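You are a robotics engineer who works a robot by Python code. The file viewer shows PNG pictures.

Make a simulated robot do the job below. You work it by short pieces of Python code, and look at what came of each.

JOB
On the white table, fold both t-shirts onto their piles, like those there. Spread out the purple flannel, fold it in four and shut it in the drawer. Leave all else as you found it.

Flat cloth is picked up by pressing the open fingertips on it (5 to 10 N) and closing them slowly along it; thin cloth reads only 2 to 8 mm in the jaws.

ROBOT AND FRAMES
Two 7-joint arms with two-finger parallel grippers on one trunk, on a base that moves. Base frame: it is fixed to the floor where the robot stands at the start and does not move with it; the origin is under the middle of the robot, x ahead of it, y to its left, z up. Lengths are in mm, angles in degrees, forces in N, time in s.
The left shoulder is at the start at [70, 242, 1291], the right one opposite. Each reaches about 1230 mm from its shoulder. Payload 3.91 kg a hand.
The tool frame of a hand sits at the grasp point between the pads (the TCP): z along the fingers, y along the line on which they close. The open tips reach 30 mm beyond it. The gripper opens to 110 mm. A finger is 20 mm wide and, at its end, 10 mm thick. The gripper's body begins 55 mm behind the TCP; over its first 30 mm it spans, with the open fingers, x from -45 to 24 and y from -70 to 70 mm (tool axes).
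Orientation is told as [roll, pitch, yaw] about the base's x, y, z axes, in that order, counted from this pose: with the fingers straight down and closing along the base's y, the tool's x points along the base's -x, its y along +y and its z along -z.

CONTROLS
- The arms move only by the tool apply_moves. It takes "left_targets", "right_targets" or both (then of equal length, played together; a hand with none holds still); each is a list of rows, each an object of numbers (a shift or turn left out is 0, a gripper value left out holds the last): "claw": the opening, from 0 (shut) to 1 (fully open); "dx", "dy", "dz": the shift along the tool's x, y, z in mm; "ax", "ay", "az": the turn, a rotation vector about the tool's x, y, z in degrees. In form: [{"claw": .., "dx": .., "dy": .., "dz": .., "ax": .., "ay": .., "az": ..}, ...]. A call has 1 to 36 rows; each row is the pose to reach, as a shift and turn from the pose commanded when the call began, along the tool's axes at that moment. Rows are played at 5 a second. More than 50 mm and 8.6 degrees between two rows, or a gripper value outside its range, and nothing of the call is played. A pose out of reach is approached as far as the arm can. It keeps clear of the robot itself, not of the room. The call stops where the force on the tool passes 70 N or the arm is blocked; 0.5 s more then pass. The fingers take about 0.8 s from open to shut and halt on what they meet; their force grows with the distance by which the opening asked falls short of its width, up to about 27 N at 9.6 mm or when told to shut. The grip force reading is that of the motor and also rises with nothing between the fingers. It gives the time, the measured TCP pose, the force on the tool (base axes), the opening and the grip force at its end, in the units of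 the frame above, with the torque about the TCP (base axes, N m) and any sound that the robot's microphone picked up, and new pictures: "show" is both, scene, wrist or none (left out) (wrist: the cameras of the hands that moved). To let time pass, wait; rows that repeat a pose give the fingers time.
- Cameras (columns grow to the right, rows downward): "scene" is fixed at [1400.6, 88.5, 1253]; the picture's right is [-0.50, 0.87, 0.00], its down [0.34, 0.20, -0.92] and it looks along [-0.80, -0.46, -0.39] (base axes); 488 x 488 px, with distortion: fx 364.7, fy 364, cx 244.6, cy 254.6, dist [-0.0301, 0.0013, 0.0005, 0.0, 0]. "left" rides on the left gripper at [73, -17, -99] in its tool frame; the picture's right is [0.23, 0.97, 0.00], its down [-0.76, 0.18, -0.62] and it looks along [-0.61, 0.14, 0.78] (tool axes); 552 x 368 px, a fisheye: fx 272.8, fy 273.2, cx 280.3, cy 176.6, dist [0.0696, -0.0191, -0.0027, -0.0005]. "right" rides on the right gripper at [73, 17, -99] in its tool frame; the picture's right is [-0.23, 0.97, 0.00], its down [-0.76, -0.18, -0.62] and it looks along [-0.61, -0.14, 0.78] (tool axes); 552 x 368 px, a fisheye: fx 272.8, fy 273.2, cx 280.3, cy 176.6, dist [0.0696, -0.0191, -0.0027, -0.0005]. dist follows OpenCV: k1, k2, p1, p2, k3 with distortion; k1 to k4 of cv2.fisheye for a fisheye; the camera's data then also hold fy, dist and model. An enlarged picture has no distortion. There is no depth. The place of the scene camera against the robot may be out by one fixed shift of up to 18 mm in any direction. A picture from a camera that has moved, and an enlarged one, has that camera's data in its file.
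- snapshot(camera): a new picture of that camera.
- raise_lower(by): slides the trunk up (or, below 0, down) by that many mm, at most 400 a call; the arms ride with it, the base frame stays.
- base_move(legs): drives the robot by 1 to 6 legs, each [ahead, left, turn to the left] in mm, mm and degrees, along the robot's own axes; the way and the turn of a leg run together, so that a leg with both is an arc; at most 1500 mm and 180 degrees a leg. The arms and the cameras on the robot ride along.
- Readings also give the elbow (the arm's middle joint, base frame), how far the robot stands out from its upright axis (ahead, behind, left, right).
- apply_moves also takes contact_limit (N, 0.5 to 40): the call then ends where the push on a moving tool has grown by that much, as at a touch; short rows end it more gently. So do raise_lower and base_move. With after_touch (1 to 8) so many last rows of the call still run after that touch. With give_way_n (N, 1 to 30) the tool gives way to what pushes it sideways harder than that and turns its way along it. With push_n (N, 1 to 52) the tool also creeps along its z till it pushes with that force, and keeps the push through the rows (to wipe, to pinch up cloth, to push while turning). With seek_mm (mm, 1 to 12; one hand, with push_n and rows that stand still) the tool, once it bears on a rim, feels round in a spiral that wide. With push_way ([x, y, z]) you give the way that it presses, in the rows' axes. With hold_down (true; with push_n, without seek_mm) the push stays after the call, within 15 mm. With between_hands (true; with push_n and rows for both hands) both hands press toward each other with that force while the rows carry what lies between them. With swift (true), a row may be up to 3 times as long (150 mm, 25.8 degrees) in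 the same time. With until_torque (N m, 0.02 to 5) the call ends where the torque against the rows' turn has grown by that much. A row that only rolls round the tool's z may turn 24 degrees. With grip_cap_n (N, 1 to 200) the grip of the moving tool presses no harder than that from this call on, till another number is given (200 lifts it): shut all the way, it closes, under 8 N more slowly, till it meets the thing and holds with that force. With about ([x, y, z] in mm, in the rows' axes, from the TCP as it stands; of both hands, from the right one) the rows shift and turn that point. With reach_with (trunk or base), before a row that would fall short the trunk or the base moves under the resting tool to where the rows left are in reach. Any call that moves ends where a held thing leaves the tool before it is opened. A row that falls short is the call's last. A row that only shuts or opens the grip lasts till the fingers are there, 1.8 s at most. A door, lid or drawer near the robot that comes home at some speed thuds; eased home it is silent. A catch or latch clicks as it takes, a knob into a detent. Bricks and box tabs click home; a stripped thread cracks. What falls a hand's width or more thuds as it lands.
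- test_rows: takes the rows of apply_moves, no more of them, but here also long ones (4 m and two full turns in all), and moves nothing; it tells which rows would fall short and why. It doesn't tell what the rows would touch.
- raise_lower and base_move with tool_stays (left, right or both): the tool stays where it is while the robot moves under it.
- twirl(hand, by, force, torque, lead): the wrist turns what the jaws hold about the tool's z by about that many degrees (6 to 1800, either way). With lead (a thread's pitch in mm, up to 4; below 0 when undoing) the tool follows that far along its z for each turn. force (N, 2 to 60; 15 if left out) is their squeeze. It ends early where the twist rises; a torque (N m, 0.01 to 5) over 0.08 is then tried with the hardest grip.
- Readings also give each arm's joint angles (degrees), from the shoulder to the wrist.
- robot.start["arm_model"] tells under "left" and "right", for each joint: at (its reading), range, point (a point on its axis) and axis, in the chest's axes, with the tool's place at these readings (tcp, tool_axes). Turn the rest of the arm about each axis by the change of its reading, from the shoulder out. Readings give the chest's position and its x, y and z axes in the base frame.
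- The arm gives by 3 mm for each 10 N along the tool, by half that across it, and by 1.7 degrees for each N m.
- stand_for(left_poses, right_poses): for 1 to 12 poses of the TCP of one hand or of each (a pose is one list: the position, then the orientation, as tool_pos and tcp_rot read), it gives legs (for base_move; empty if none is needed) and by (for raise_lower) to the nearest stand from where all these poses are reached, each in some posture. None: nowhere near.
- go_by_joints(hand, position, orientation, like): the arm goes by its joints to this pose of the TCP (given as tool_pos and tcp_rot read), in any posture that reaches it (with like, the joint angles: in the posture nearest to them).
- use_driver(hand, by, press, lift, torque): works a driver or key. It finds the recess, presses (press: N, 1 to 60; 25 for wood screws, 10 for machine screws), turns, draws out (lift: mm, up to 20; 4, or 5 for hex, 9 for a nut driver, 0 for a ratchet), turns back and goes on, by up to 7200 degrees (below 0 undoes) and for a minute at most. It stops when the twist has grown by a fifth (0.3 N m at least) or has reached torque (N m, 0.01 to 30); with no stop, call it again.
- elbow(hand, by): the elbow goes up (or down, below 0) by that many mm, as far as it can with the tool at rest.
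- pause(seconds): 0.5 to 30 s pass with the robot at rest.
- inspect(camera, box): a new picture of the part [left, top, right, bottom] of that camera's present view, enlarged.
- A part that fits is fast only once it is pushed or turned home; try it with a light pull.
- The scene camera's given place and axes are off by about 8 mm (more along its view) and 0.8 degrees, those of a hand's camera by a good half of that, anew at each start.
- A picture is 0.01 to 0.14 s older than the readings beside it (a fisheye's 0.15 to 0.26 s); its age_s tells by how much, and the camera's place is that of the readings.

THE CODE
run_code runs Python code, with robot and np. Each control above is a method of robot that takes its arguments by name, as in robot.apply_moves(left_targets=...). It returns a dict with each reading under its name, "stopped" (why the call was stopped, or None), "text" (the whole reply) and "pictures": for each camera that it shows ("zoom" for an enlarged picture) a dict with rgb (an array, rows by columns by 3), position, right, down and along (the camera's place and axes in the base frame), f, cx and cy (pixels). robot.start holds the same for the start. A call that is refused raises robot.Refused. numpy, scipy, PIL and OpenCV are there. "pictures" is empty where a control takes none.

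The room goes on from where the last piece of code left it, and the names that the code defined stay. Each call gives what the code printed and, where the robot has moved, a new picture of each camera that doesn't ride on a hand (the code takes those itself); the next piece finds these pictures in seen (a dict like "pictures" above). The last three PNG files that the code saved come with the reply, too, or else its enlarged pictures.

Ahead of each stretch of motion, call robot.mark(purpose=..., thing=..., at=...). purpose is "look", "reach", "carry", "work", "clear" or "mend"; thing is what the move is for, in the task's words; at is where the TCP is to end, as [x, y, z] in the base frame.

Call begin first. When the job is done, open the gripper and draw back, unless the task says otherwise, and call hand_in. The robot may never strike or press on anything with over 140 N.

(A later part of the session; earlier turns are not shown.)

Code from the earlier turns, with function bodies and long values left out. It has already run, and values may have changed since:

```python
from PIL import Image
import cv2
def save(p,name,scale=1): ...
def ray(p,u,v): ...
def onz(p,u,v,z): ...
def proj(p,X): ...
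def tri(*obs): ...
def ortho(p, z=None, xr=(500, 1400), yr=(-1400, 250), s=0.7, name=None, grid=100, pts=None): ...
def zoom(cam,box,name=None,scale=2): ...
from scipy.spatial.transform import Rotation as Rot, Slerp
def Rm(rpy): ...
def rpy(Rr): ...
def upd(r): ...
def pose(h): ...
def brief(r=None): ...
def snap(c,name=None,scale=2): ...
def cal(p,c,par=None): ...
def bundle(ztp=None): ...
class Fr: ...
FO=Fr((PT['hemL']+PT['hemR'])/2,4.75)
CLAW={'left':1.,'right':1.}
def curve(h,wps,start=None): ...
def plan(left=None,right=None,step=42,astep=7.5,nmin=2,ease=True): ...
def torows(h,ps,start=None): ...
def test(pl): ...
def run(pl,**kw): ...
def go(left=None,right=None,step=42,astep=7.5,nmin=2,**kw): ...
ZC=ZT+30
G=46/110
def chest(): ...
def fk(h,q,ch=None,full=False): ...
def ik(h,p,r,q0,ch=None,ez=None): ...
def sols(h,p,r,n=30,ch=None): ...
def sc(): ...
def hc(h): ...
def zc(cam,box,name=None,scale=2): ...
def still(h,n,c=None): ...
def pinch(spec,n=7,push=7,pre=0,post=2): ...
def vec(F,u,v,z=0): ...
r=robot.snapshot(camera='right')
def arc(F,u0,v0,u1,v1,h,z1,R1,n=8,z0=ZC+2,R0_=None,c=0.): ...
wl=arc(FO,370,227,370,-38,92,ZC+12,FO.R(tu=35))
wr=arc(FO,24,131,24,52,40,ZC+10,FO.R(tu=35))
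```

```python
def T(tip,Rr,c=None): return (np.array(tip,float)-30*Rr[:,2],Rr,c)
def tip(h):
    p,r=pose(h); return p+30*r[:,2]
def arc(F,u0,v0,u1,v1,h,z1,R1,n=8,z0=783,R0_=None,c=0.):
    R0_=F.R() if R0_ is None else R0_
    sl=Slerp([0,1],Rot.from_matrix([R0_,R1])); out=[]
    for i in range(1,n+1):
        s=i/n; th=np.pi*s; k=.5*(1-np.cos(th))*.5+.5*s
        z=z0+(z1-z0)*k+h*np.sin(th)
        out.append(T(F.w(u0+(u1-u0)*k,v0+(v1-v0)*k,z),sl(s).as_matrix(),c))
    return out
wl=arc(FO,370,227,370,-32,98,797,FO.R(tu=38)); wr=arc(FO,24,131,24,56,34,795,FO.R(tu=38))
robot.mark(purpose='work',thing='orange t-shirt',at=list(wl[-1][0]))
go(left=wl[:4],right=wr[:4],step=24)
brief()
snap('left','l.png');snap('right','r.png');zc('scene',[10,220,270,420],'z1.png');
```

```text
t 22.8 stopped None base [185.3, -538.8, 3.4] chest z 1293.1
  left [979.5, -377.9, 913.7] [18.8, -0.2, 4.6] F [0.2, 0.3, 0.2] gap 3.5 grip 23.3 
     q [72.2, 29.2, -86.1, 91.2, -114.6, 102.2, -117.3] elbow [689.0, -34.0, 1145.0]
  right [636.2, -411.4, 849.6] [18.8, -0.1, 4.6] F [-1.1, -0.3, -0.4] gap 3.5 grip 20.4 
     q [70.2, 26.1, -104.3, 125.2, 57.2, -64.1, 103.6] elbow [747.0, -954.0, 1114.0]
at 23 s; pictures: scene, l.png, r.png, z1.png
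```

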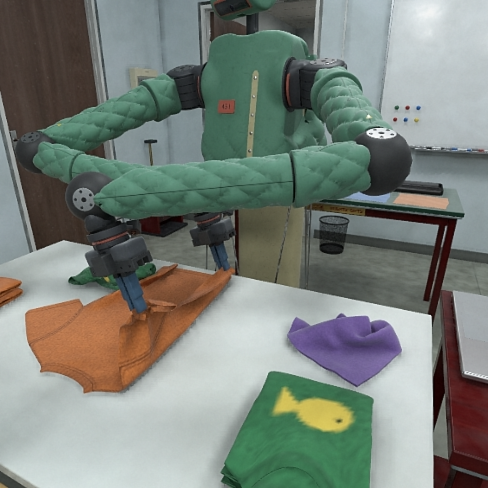

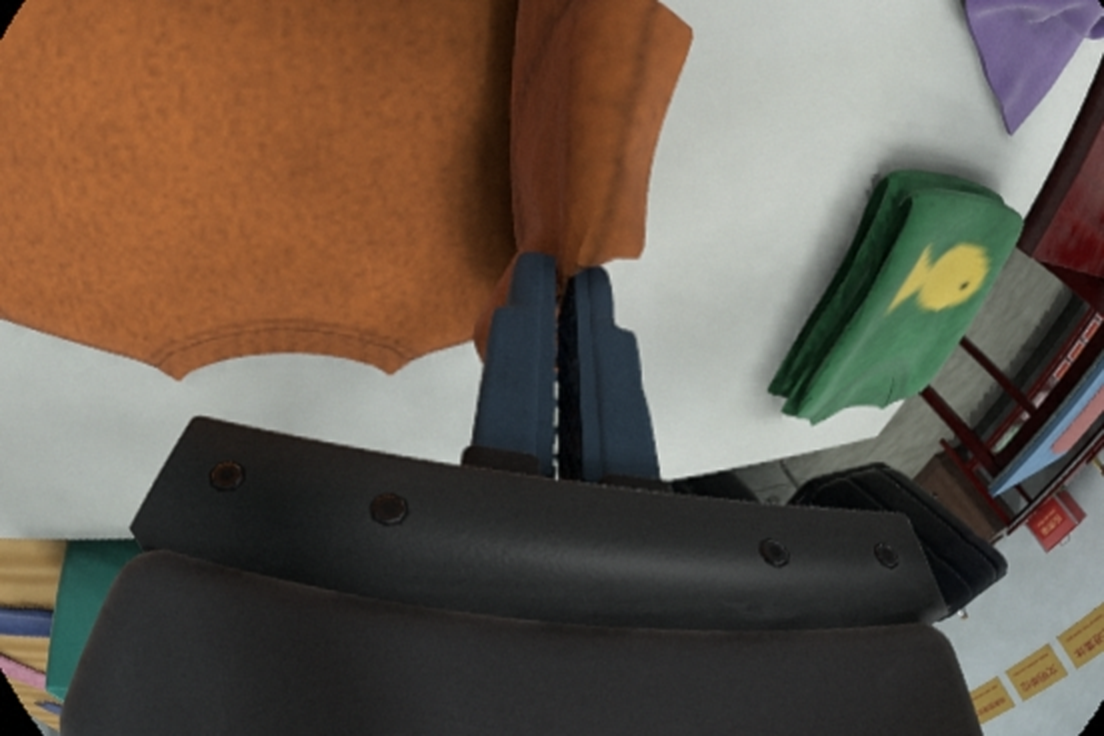

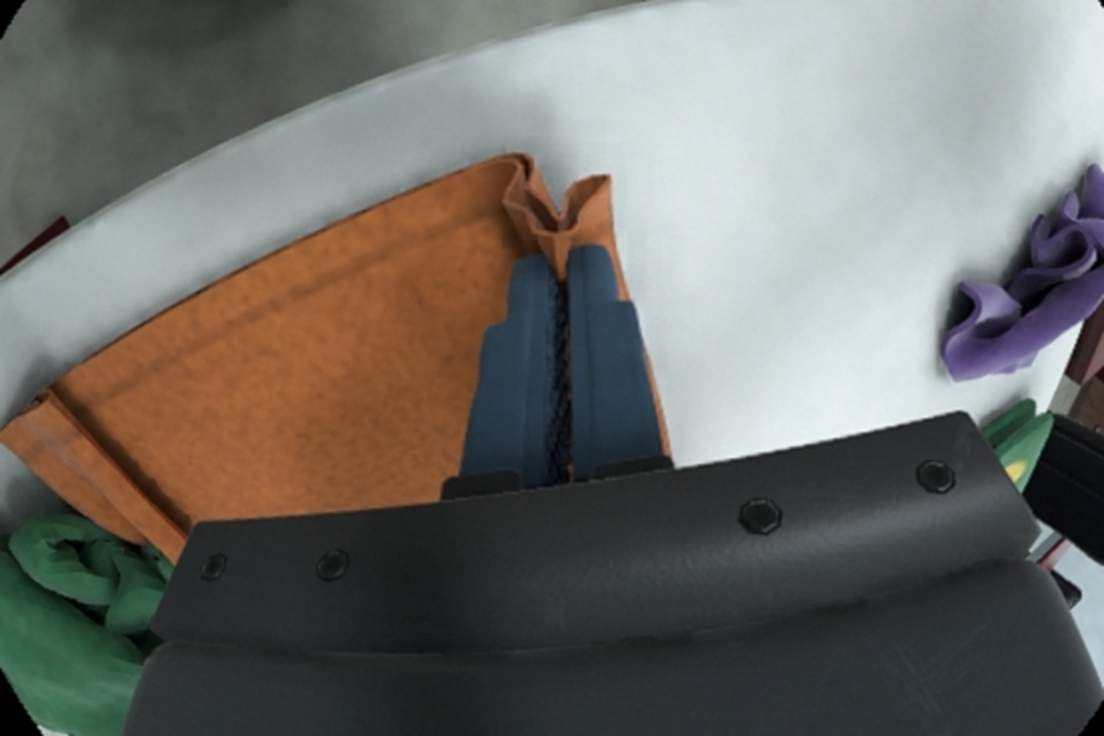

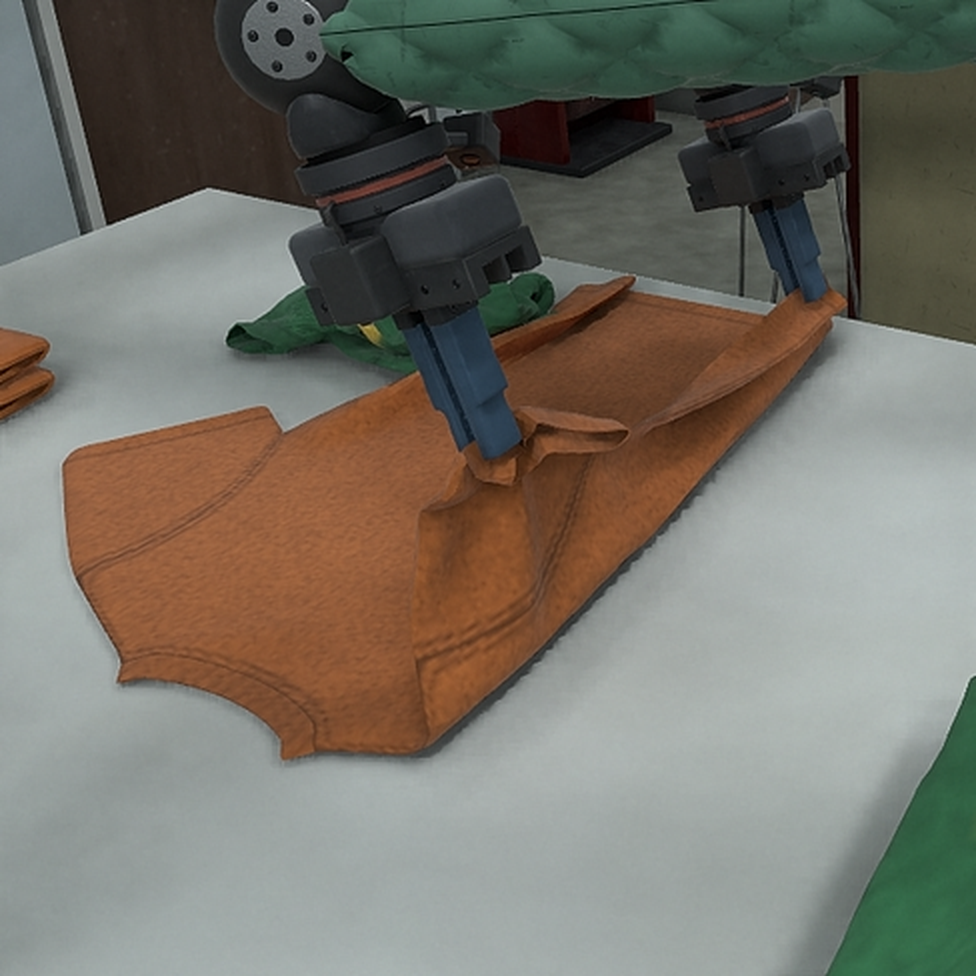

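```python
wl=arc(FO,370,227,370,-38,98,799,FO.R(tu=42)); wr=arc(FO,24,131,24,44,34,797,FO.R(tu=42))
pl=plan(left=wl[4:],right=wr[4:],step=24); t=test(pl)
def orthoF(p,F,z,ur,vr,s=1.3,name=None,grid=50,pts=None,lines=None):
    H=int((ur[1]-ur[0])*s);W=int((vr[1]-vr[0])*s)
    uu=ur[1]-(np.arange(H)+.5)/s; vv=vr[1]-(np.arange(W)+.5)/s
    U,V=np.meshgrid(uu,vv,indexing='ij')
    X=F.o[0]+F.M[0,0]*U+F.M[0,1]*V; Y=F.o[1]+F.M[1,0]*U+F.M[1,1]*V
    a,b=proj(p,np.stack([X,Y,np.full_like(X,z)],-1))
    im=np.ascontiguousarray(cv2.remap(p['rgb'],a.astype(np.float32),b.astype(np.float32),cv2.INTER_CUBIC))
    px=lambda q:(int((vr[1]-q[1])*s),int((ur[1]-q[0])*s))
    if grid:
        ov=im.copy(); us=range(int(np.ceil(ur[0]/grid))*grid,int(ur[1])+1,grid); vs=range(int(np.ceil(vr[0]/grid))*grid,int(vr[1])+1,grid)
        for x in us: cv2.line(ov,(0,px((x,0))[1]),(W,px((x,0))[1]),(0,0,255),1)
        for y in vs: cv2.line(ov,(px((0,y))[0],0),(px((0,y))[0],H),(0,0,255),1)
        im=cv2.addWeighted(im,.78,ov,.22,0)
        for x in us: cv2.putText(im,str(x),(2,px((x,0))[1]-2),0,.4,(255,0,0),1)
        for y in vs: cv2.putText(im,str(y),(px((0,y))[0]+2,12),0,.4,(255,0,0),1)
    for q in pts or []: cv2.circle(im,px(q),3,(255,255,0),-1)
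    for l in lines or []: cv2.polylines(im,[np.array([px(q) for q in l])],True,(255,255,0),1)
    if name: Image.fromarray(im).save(name)
    return im
if 'every row' in t['text']:
    run(pl); brief()
    z=zc('scene',[10,220,270,420],'z1.png'); orthoF(z,FO,785,(-60,560),(-330,250),name='o1.png'); snap('right','r.png')
```

```text
8 rows: every row is in reach
t 25.6 stopped None base [185.3, -538.8, 3.4] chest z 1291.6
  left [993.1, -521.3, 820.1] [42.1, -0.2, 4.6] F [-0.2, 0.6, 0.3] gap 3.1 grip 22.8 
     q [80.4, 3.5, -114.0, 68.7, -105.4, 103.2, -109.6] elbow [767.0, -262.0, 1186.0]
  right [641.0, -468.4, 818.8] [41.9, 0.1, 4.7] F [-0.9, -0.8, 0.1] gap 3.5 grip 20.6 
     q [61.7, 40.9, -103.2, 126.5, 52.2, -37.2, 91.3] elbow [663.0, -1081.0, 1079.0]
at 26 s; pictures: scene, z1.png, o1.png, r.png
```

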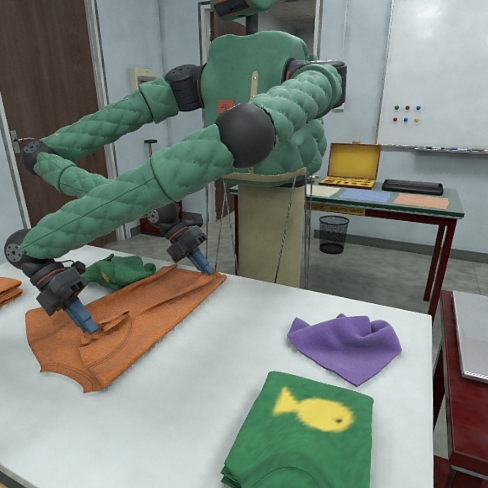

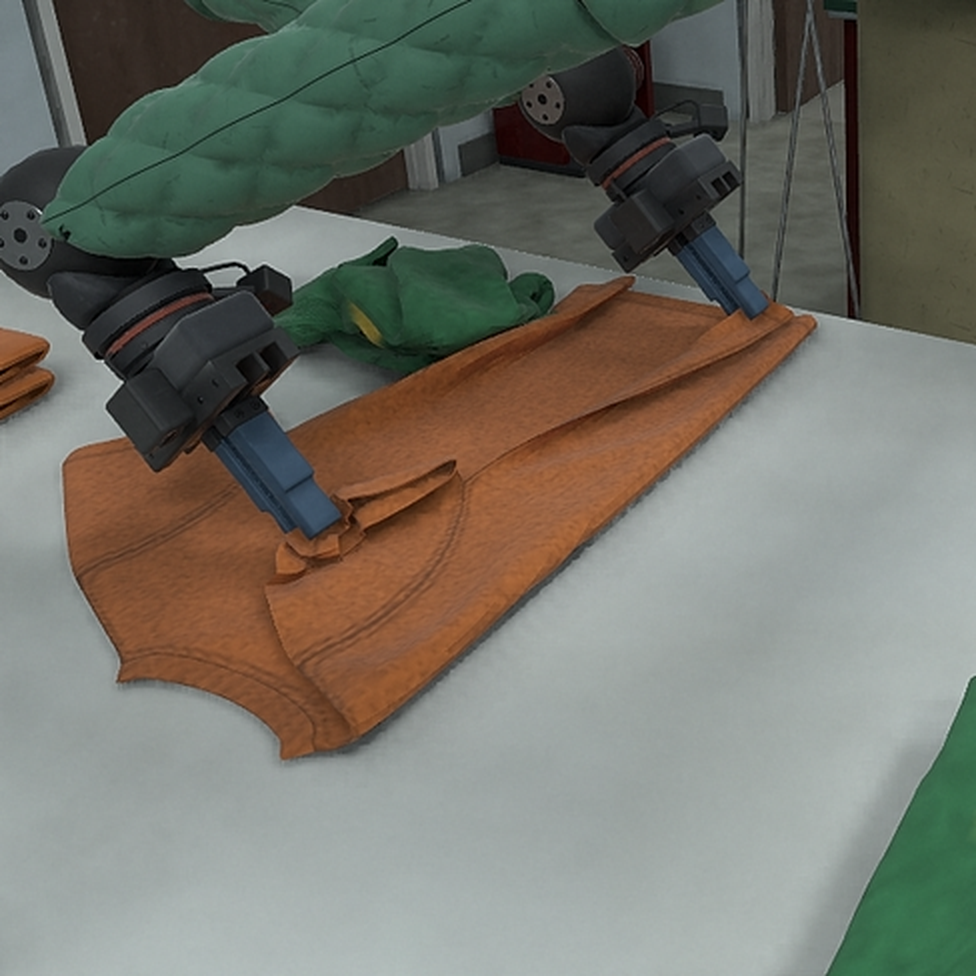

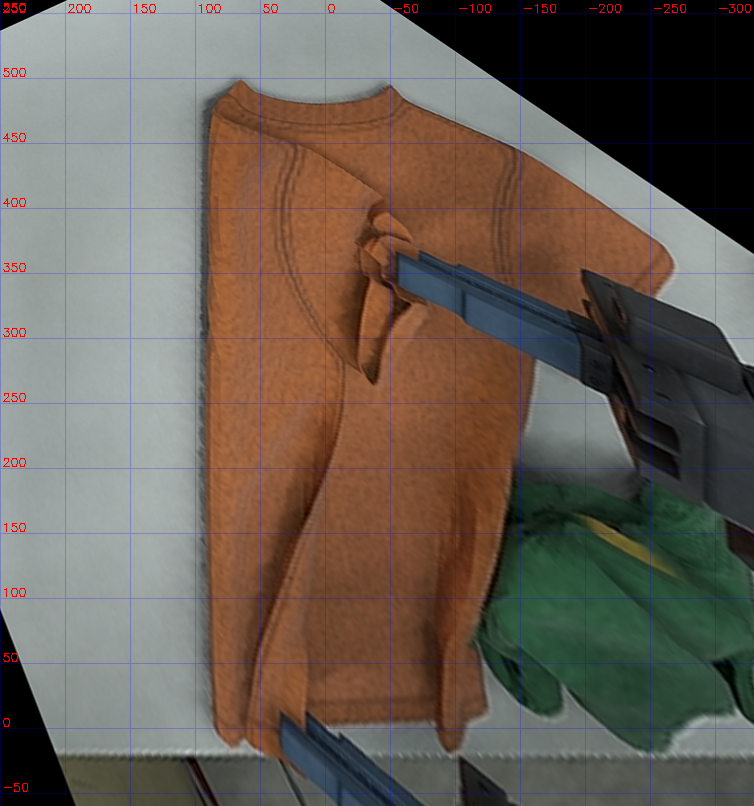

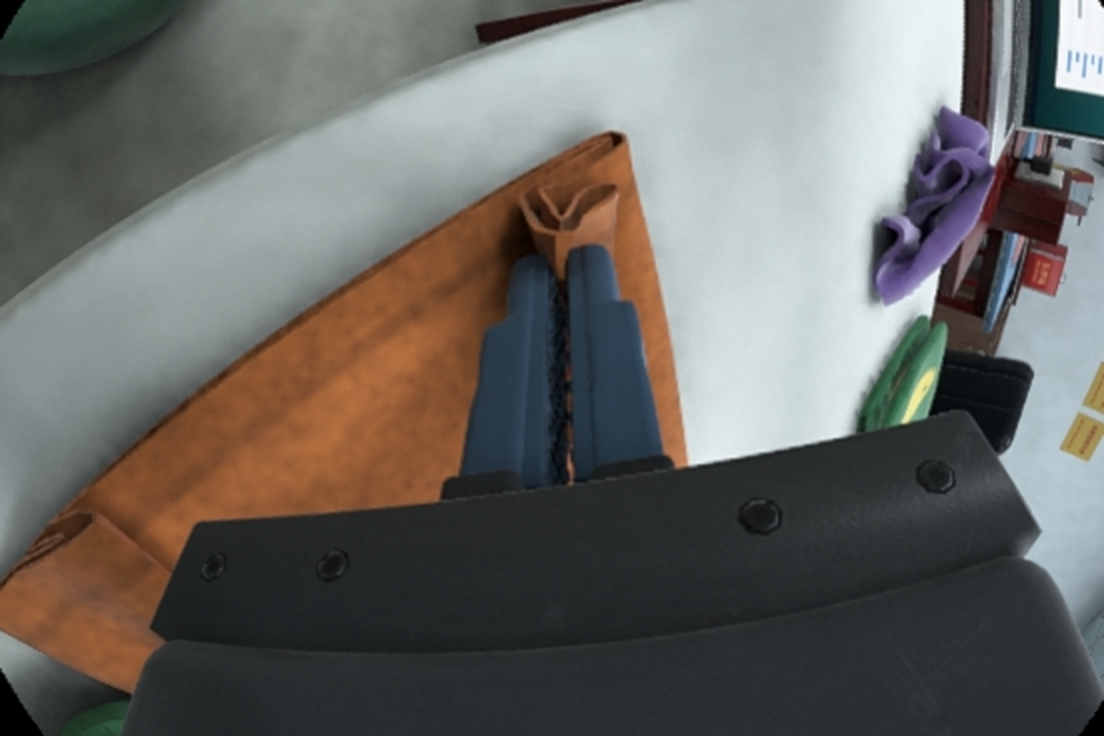

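```python
Rt=FO.R(tu=42)
wl=[T(FO.w(370,-40,801),Rt,.2),T(FO.w(370,-62,806),Rt,.26),T(FO.w(370,-85,835),FO.R(tu=32),.3),T(FO.w(350,-70,930),FO.R(),G)]
wr=[T(FO.w(24,42,799),Rt,.2),T(FO.w(24,18,803),Rt,.26),T(FO.w(24,-5,835),FO.R(tu=32),.3),T(FO.w(50,-130,940),FO.R(),.7)]
robot.mark(purpose='clear',thing='orange t-shirt',at=list(wl[-1][0]))
p1={'left':[wl[0]]*3,'right':[wr[0]]*3}
run(p1)
pl=plan(left=wl[1:],right=wr[1:],step=30); t=test(pl)
if 'every row' in t['text']:
    run(pl); brief()
    z=zc('scene',[10,220,270,420],'z1.png'); orthoF(z,FO,785,(-60,560),(-330,250),name='o1.png'); R3=cal(snap('right','r.png'),'right')
```

```text
8 rows: every row is in reach
t 28.7 stopped None base [185.3, -538.8, 3.4] chest z 1291.2
  left [974.7, -535.5, 960.1] [0.2, 0.4, 4.5] F [0.1, 0.2, 0.3] gap 46.2 grip 0.2 
     q [82.3, 21.6, -94.3, 90.7, -97.2, 83.2, -109.3] elbow [737.0, -98.0, 1219.0]
  right [680.6, -620.8, 969.9] [0.3, -0.2, 4.8] F [-0.2, -0.1, -0.4] gap 77.3 grip 0.1 
     q [88.4, 45.1, -106.7, 136.6, 75.6, -78.4, 91.9] elbow [695.0, -1110.0, 1268.0]
at 29 s; pictures: scene, z1.png, o1.png, r.png
```

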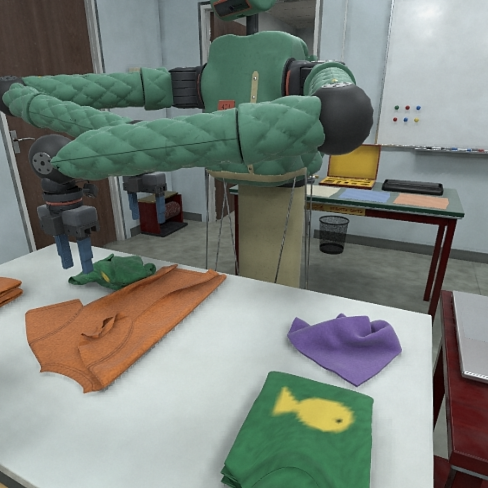

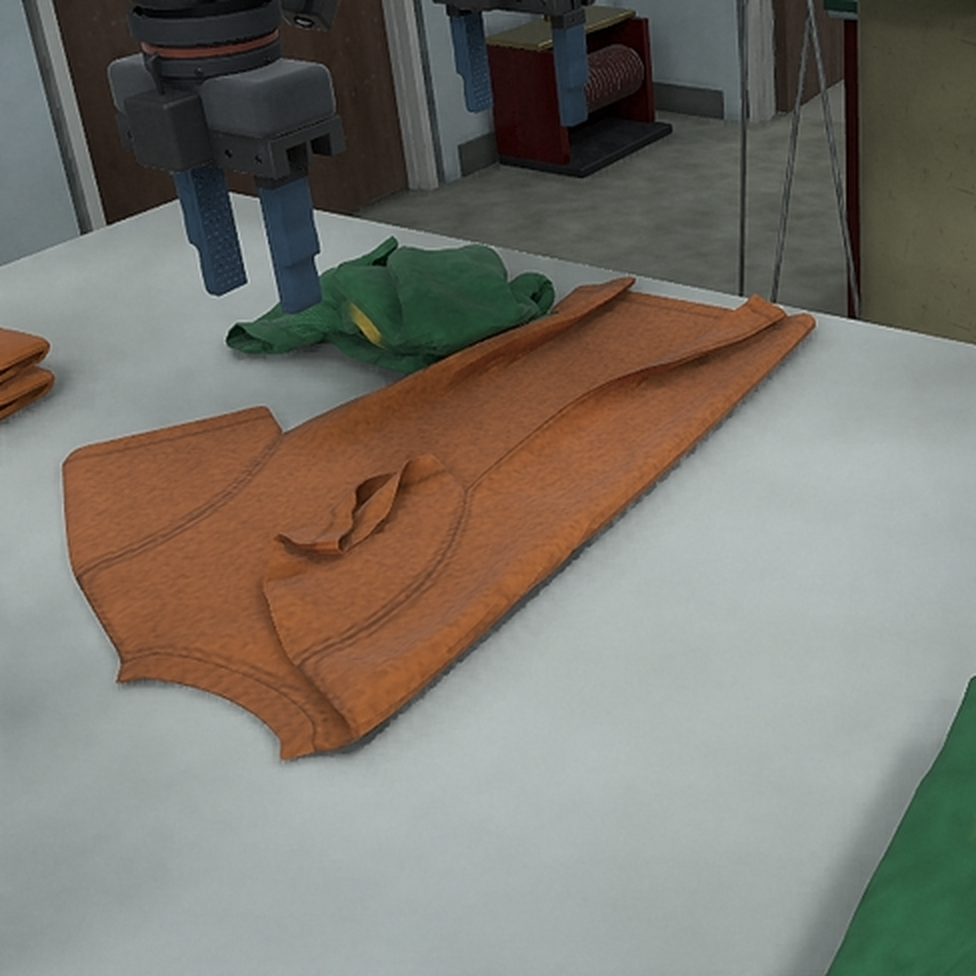

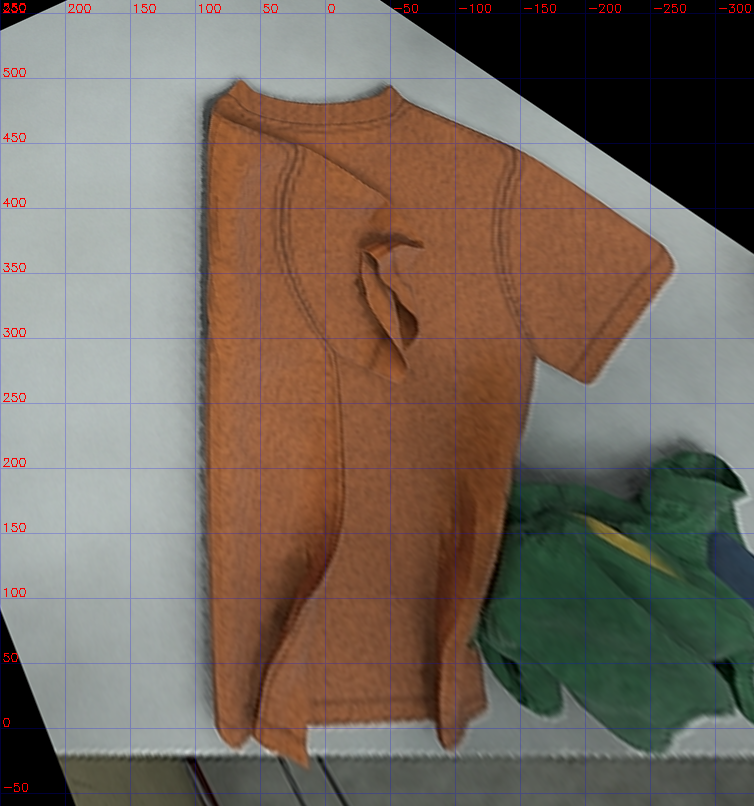

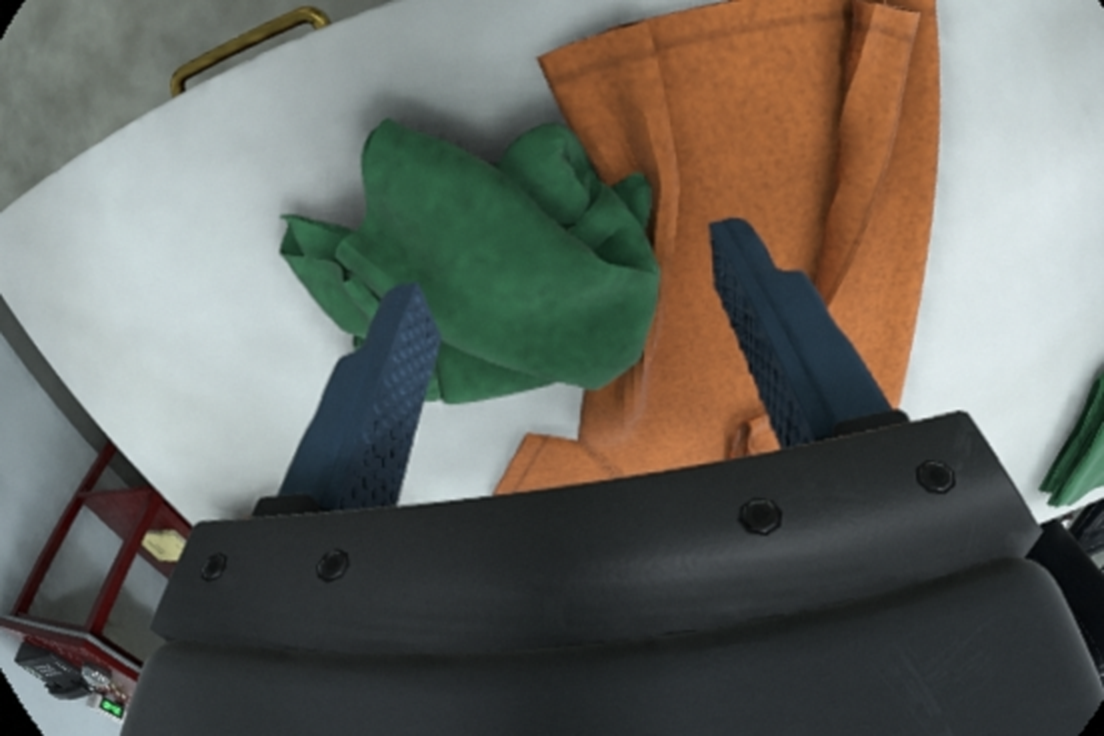

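```python
orthoF(R3,FO,805,(-60,300),(-450,100),s=1.8,name='o1.png')
robot.mark(purpose='mend',thing='green t-shirt',at=list(FO.w(115,-235,830)))
pl=plan(right=[T(FO.w(110,-225,900),FO.R(),.8),T(FO.w(115,-235,850),FO.R(),.8)]); t=test(pl)
run(pl)
go(right=[T(FO.w(115,-235,792),FO.R(),.8)],step=10,contact_limit=6)
brief(); snap('right','r.png');
```

```text
5 rows: every row is in reach
STOPPED stopped in row 6 (right hand): the force on the tool changed by as much as was asked; the commanded pose now lies on the row's line, as far along as the tool got
t 33.3 stopped stopped in row 6 (right hand): the force on the tool changed by as much as was asked; the commanded pose now lies on the row's line, as far along as the tool got base [185.3, -538.7, 3.4] chest z 1292.6
  left [974.8, -535.5, 960.4] [-0.1, 0.3, 4.5] F [-0.1, 0.1, 0.3] gap 46.2 grip 0.1 
     q [82.2, 21.7, -94.2, 90.7, -97.3, 82.8, -109.4] elbow [736.0, -97.0, 1219.0]
  right [753.9, -718.8, 827.7] [0.4, 0.0, 4.9] F [-0.4, -0.5, 4.1] gap 87.1 grip 0.0 
     q [79.6, 53.0, -112.3, 123.8, 66.2, -68.4, 75.3] elbow [636.0, -1167.0, 1214.0]
at 33 s; pictures: scene, o1.png, r.png
```

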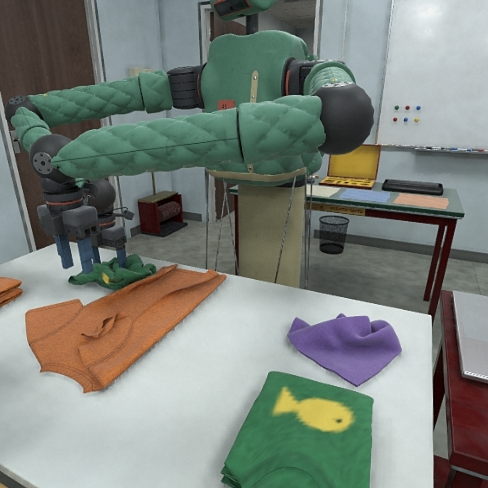

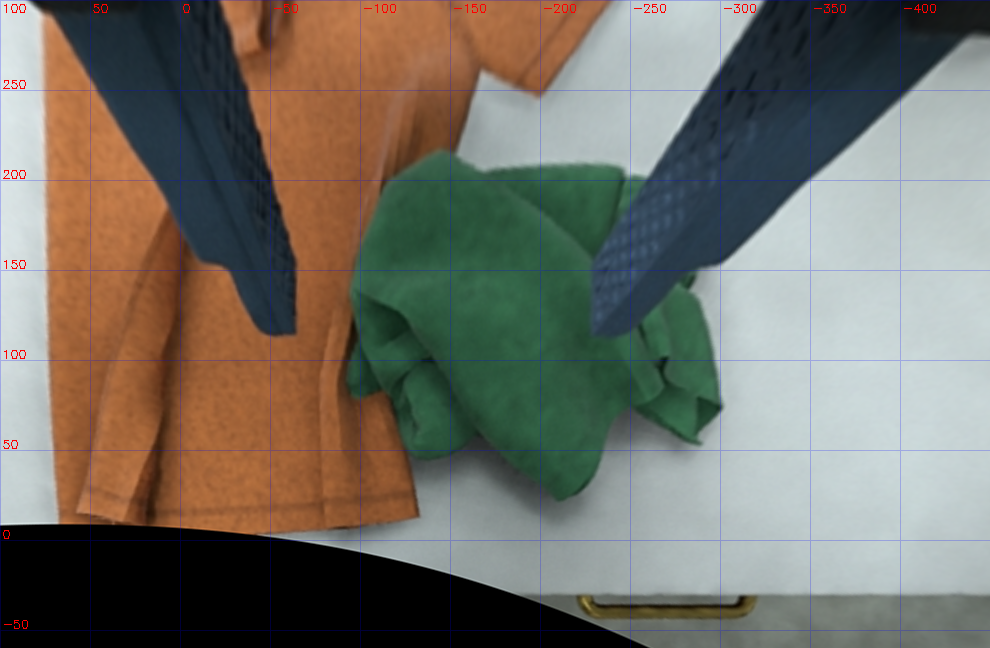

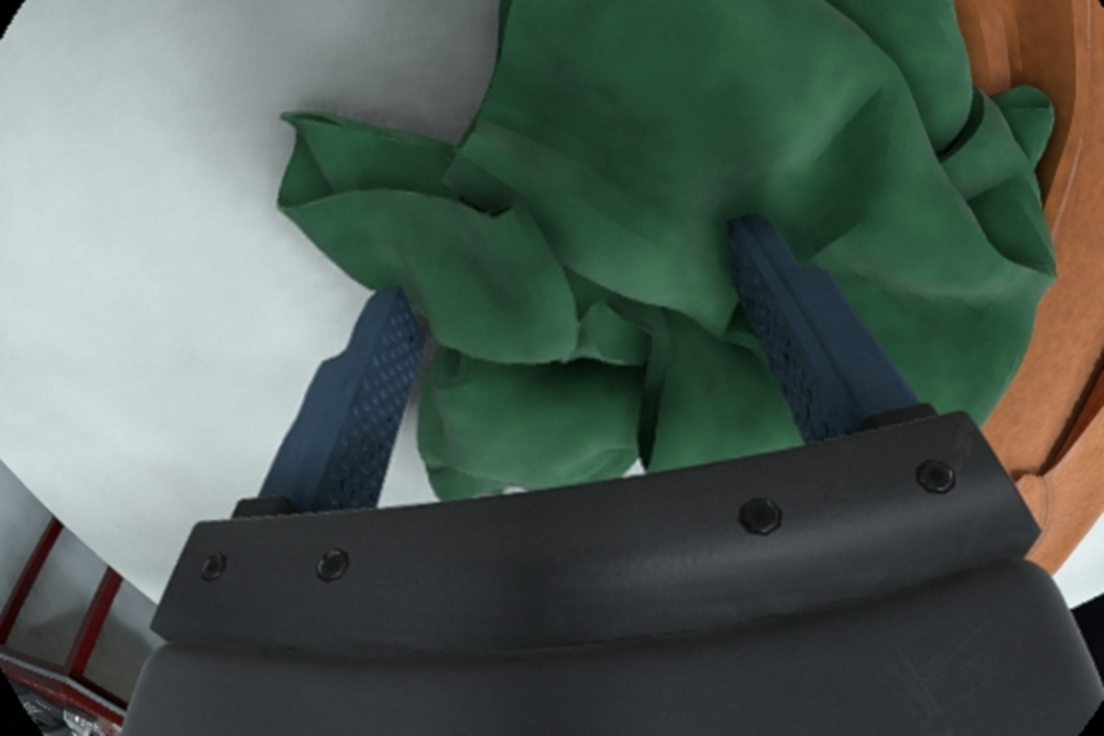

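```python
p,r_=pose('right')
run({'right':[(p+vec(FO,0,-5*i),r_,.8*(1-i/5)) for i in range(1,6)]+[(p+vec(FO,0,-25),r_,0.)]*3})
brief()
robot.mark(purpose='mend',thing='green t-shirt',at=list(FO.w(125,-490,835)))
pl=plan(right=[T(FO.w(116,-285,822),FO.R(),0),T(FO.w(122,-440,825),FO.R(),0),T(FO.w(125,-490,806),FO.R(),0)],step=32); t=test(pl)
if 'every row' in t['text']:
    run(pl); brief()
    z=zc('scene',[0,210,270,420],'z1.png'); snap('right','r.png')
```

```text
t 35.8 stopped None base [185.3, -538.7, 3.4] chest z 1292.6
  left [974.9, -535.5, 960.4] [-0.1, 0.3, 4.5] F [0.0, 0.3, 0.2] gap 46.2 grip 0.1 
     q [82.2, 21.7, -94.2, 90.7, -97.3, 82.8, -109.4] elbow [736.0, -97.0, 1219.0]
  right [755.8, -744.5, 828.2] [0.0, -0.1, 4.9] F [-1.0, 0.2, 3.4] gap 11.9 grip 25.3 
     q [79.6, 55.7, -112.3, 123.9, 66.2, -68.4, 72.7] elbow [618.0, -1184.0, 1218.0]
8 rows: every row is in reach
t 38.0 stopped None base [185.3, -538.7, 3.4] chest z 1293.1
  left [974.9, -535.4, 960.5] [-0.1, 0.3, 4.5] F [0.1, 0.4, 0.3] gap 46.2 grip 0.1 
     q [82.1, 21.8, -94.2, 90.7, -97.3, 82.8, -109.5] elbow [736.0, -96.0, 1219.0]
  right [783.6, -972.7, 834.3] [0.1, 0.0, 4.5] F [-0.6, 0.2, 0.6] gap 11.5 grip 25.9 
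     q [82.0, 75.9, -112.8, 116.9, 73.0, -63.8, 44.5] elbow [460.0, -1283.0, 1255.0]
at 38 s; pictures: scene, z1.png, r.png
```

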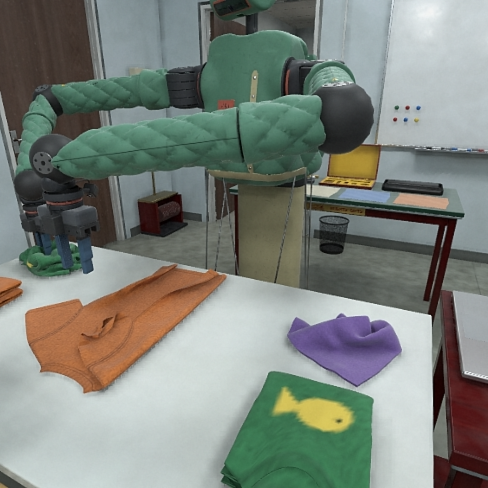

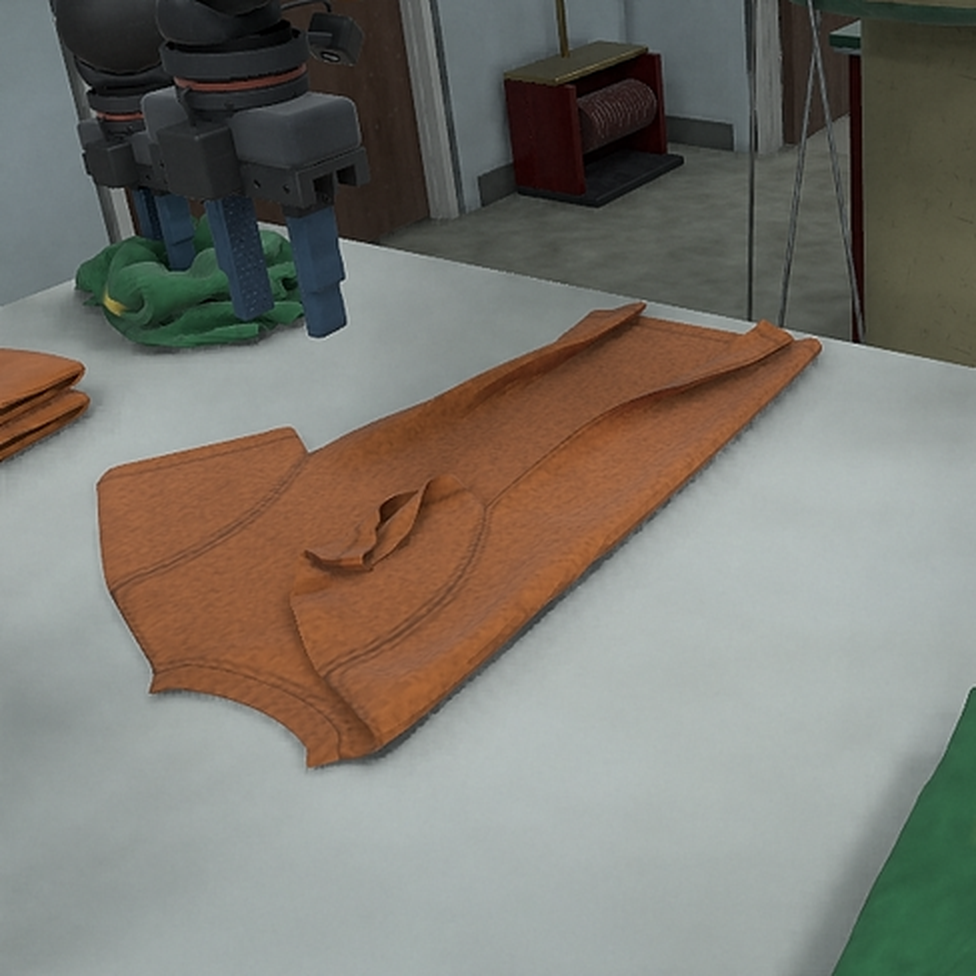

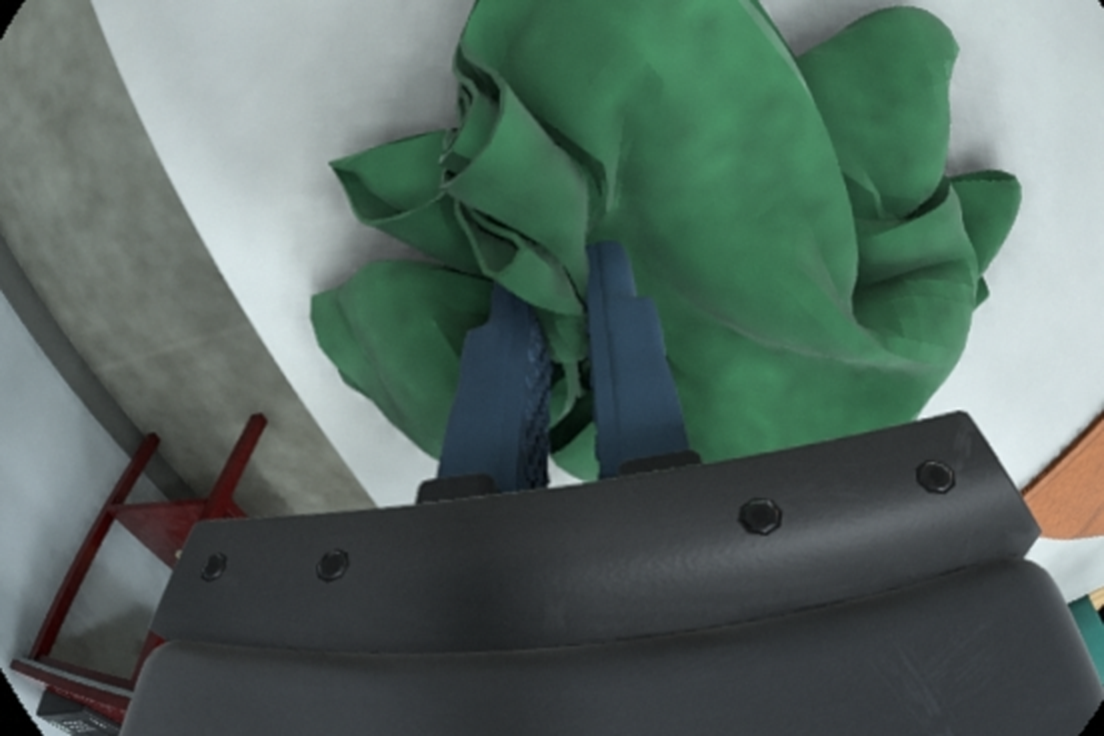

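```python
robot.mark(purpose='clear',thing='green t-shirt',at=list(FO.w(260,-400,1010)))
p,r_=pose('right')
pl=plan(left=[T(FO.w(355,-20,880),FO.R(),.1),T(FO.w(358,22,815),FO.R(),0.02),T(FO.w(358,12,794),FO.R(),0.02)],
        right=[(p+[0,0,12],r_,.5),T(FO.w(150,-480,920),FO.R(),.5),T(FO.w(280,-410,990),FO.R(),.4)],step=30)
t=test(pl)
if 'every row' in t['text']:
    run(pl); R4=cal(snap('right','r.png'),'right')
    robot.mark(purpose='work',thing='orange t-shirt',at=list(FO.w(358,-80,822)))
    go(left=[T(FO.w(358,-40,792),FO.R()),T(FO.w(360,-82,791),FO.R()),T(FO.w(350,-95,830),FO.R()),T(FO.w(200,10,880),FO.R())],step=26)
    brief()
    z=zc('scene',[0,210,270,420],'z1.png'); snap('left','l.png')
```

```text
13 rows: every row is in reach
t 45.0 stopped None base [185.3, -538.8, 3.4] chest z 1291.8
  left [817.6, -468.8, 909.0] [0.1, -0.2, 4.7] F [0.0, 0.1, 0.1] gap 1.8 grip 0.1 
     q [78.6, 33.9, -98.5, 113.9, -105.3, 80.4, -96.8] elbow [678.0, 5.0, 1193.0]
  right [933.1, -880.0, 1019.8] [0.0, 0.4, 4.9] F [-0.5, -0.2, 0.0] gap 45.1 grip 0.1 
     q [94.9, 62.4, -104.9, 107.7, 89.1, -79.5, 43.7] elbow [577.0, -1222.0, 1306.0]
at 45 s; pictures: scene, r.png, z1.png, l.png
```

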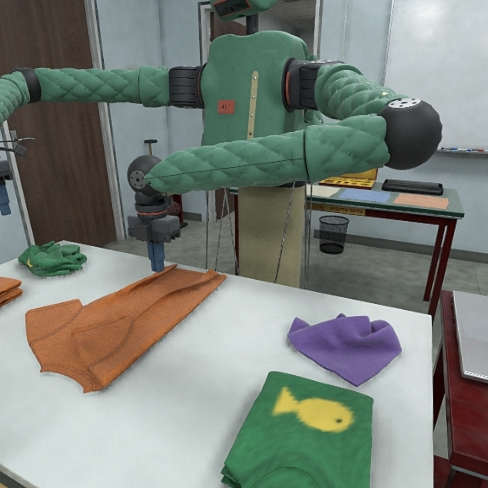

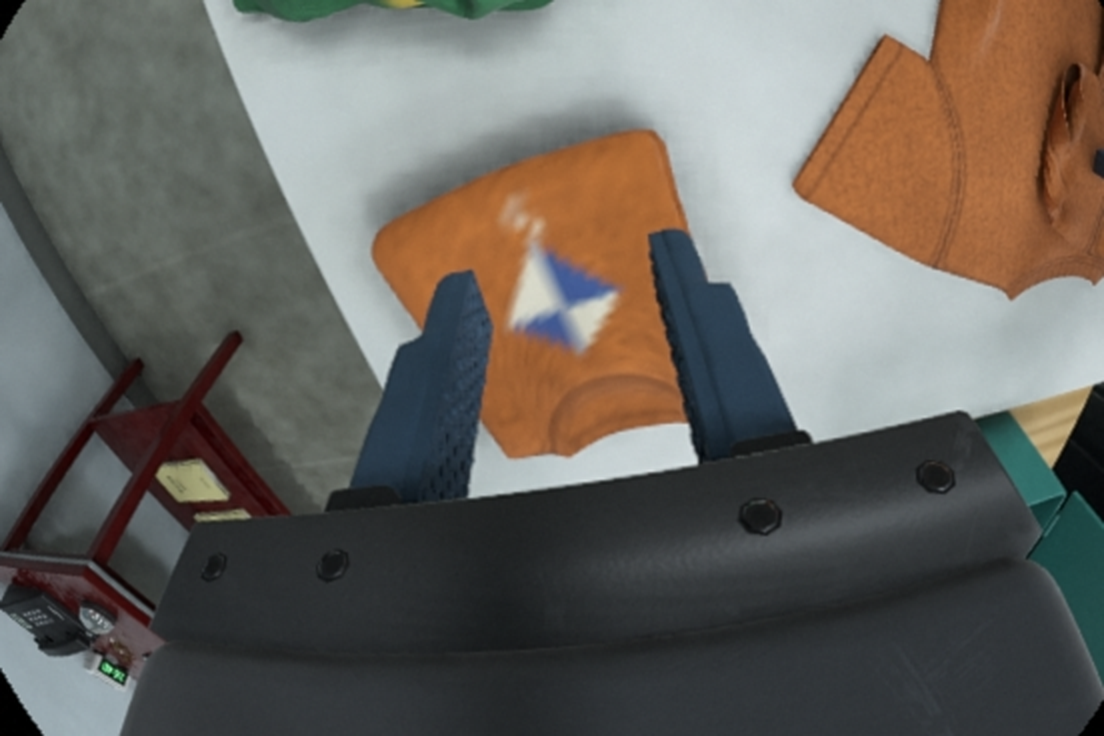

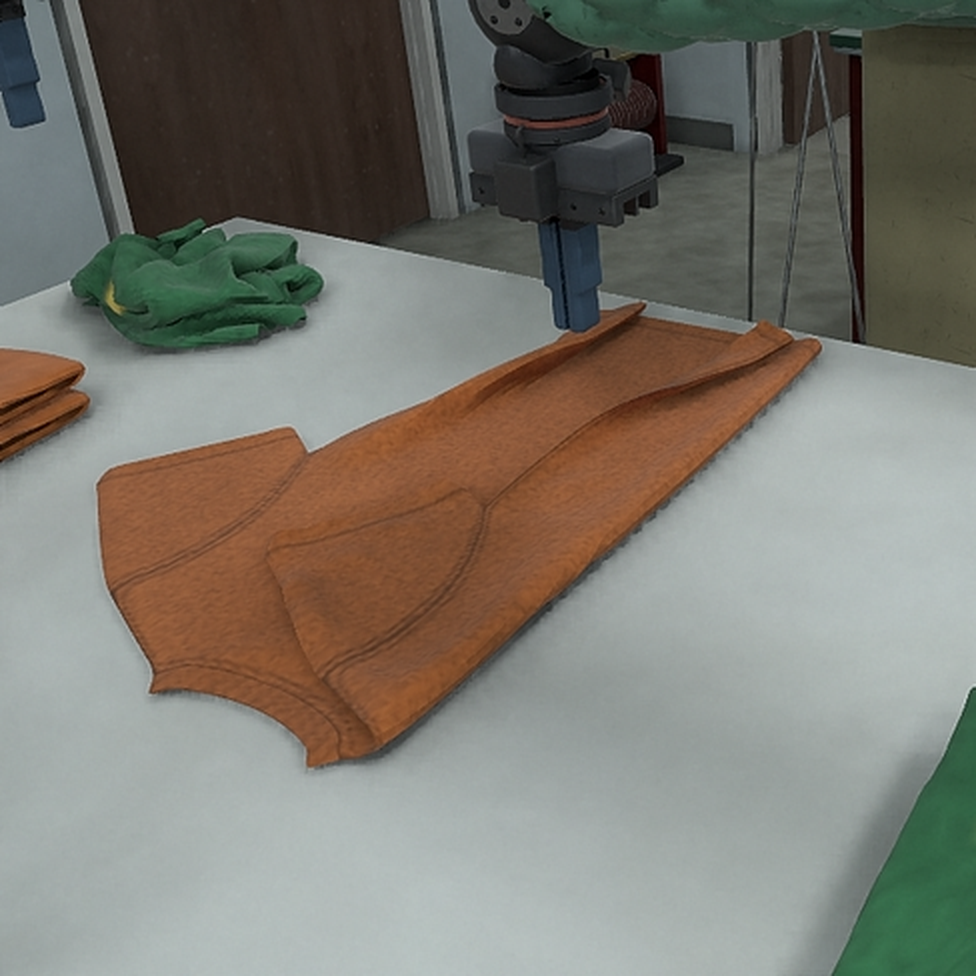

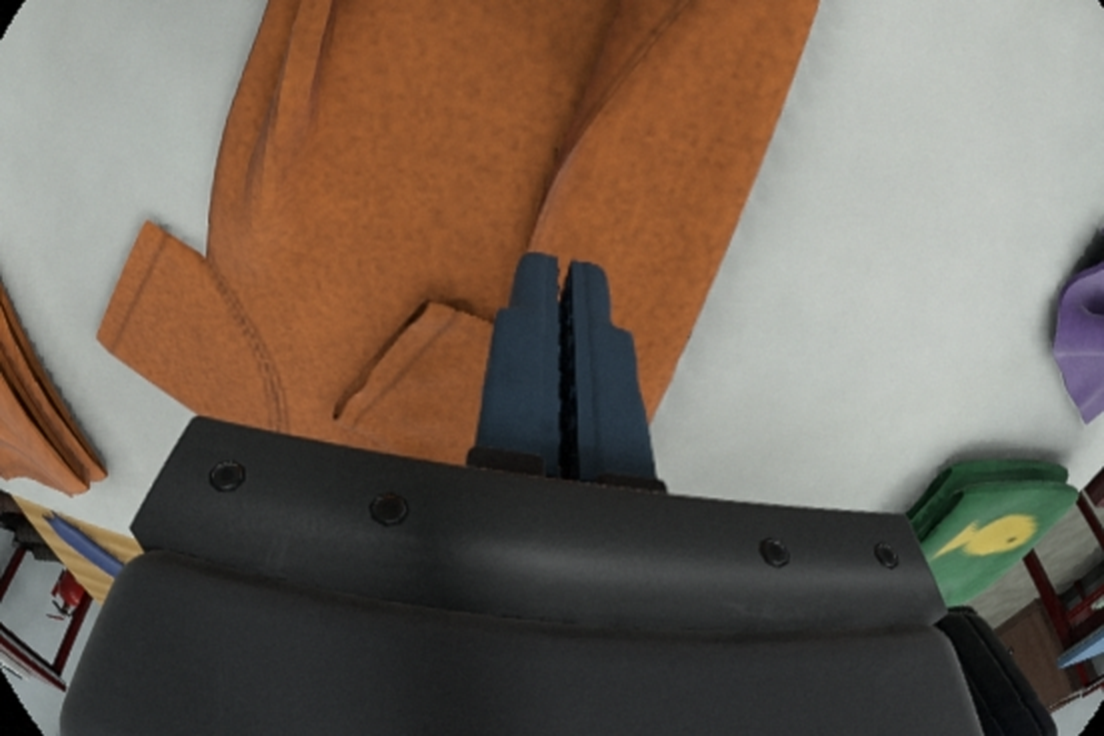

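```python
robot.mark(purpose='work',thing='orange t-shirt',at=list(FO.w(36,-15,821)))
go(left=[T(FO.w(60,68,835),FO.R()),T(FO.w(36,72,798),FO.R())],step=36)
go(left=[T(FO.w(36,50,793),FO.R()),T(FO.w(36,10,791),FO.R()),T(FO.w(36,-20,791),FO.R())],step=22)
G2=31/110
robot.mark(purpose='reach',thing='orange t-shirt',at=list(FO.w(28,-110,860)))
pl=plan(left=[T(FO.w(34,-35,830),FO.R(),.1),T(FO.w(28,-110,835),FO.R(),G2)],right=[T(FO.w(330,-290,900),FO.R(),G2),T(FO.w(352,-247,835),FO.R(),G2)]);t=test(pl)
if 'every row' in t['text']:
    run(pl);brief()
    L3=hc('left');R5=hc('right')
    orthoF(L3,FO,784,(-40,160),(-220,120),s=3,name='o1.png',grid=20);orthoF(R5,FO,784,(240,440),(-340,-60),s=3,name='o2.png',grid=20)
    z=zc('scene',[0,210,270,420],'z1.png')
```

```text
6 rows: every row is in reach
t 50.5 stopped None base [185.3, -538.7, 3.4] chest z 1293.4
  left [657.3, -602.5, 865.1] [-0.1, 0.2, 5.1] F [0.0, 0.3, 0.2] gap 30.4 grip 0.0 
     q [70.4, 20.6, -100.8, 122.2, -115.2, 85.3, -74.1] elbow [712.0, -107.0, 1112.0]
  right [992.0, -712.8, 865.6] [0.2, -0.2, 4.9] F [-0.7, -0.7, 0.4] gap 31.1 grip 0.0 
     q [84.2, 42.2, -107.2, 94.8, 83.2, -69.0, 53.2] elbow [708.0, -1088.0, 1239.0]
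at 51 s; pictures: scene, o1.png, o2.png, z1.png
```

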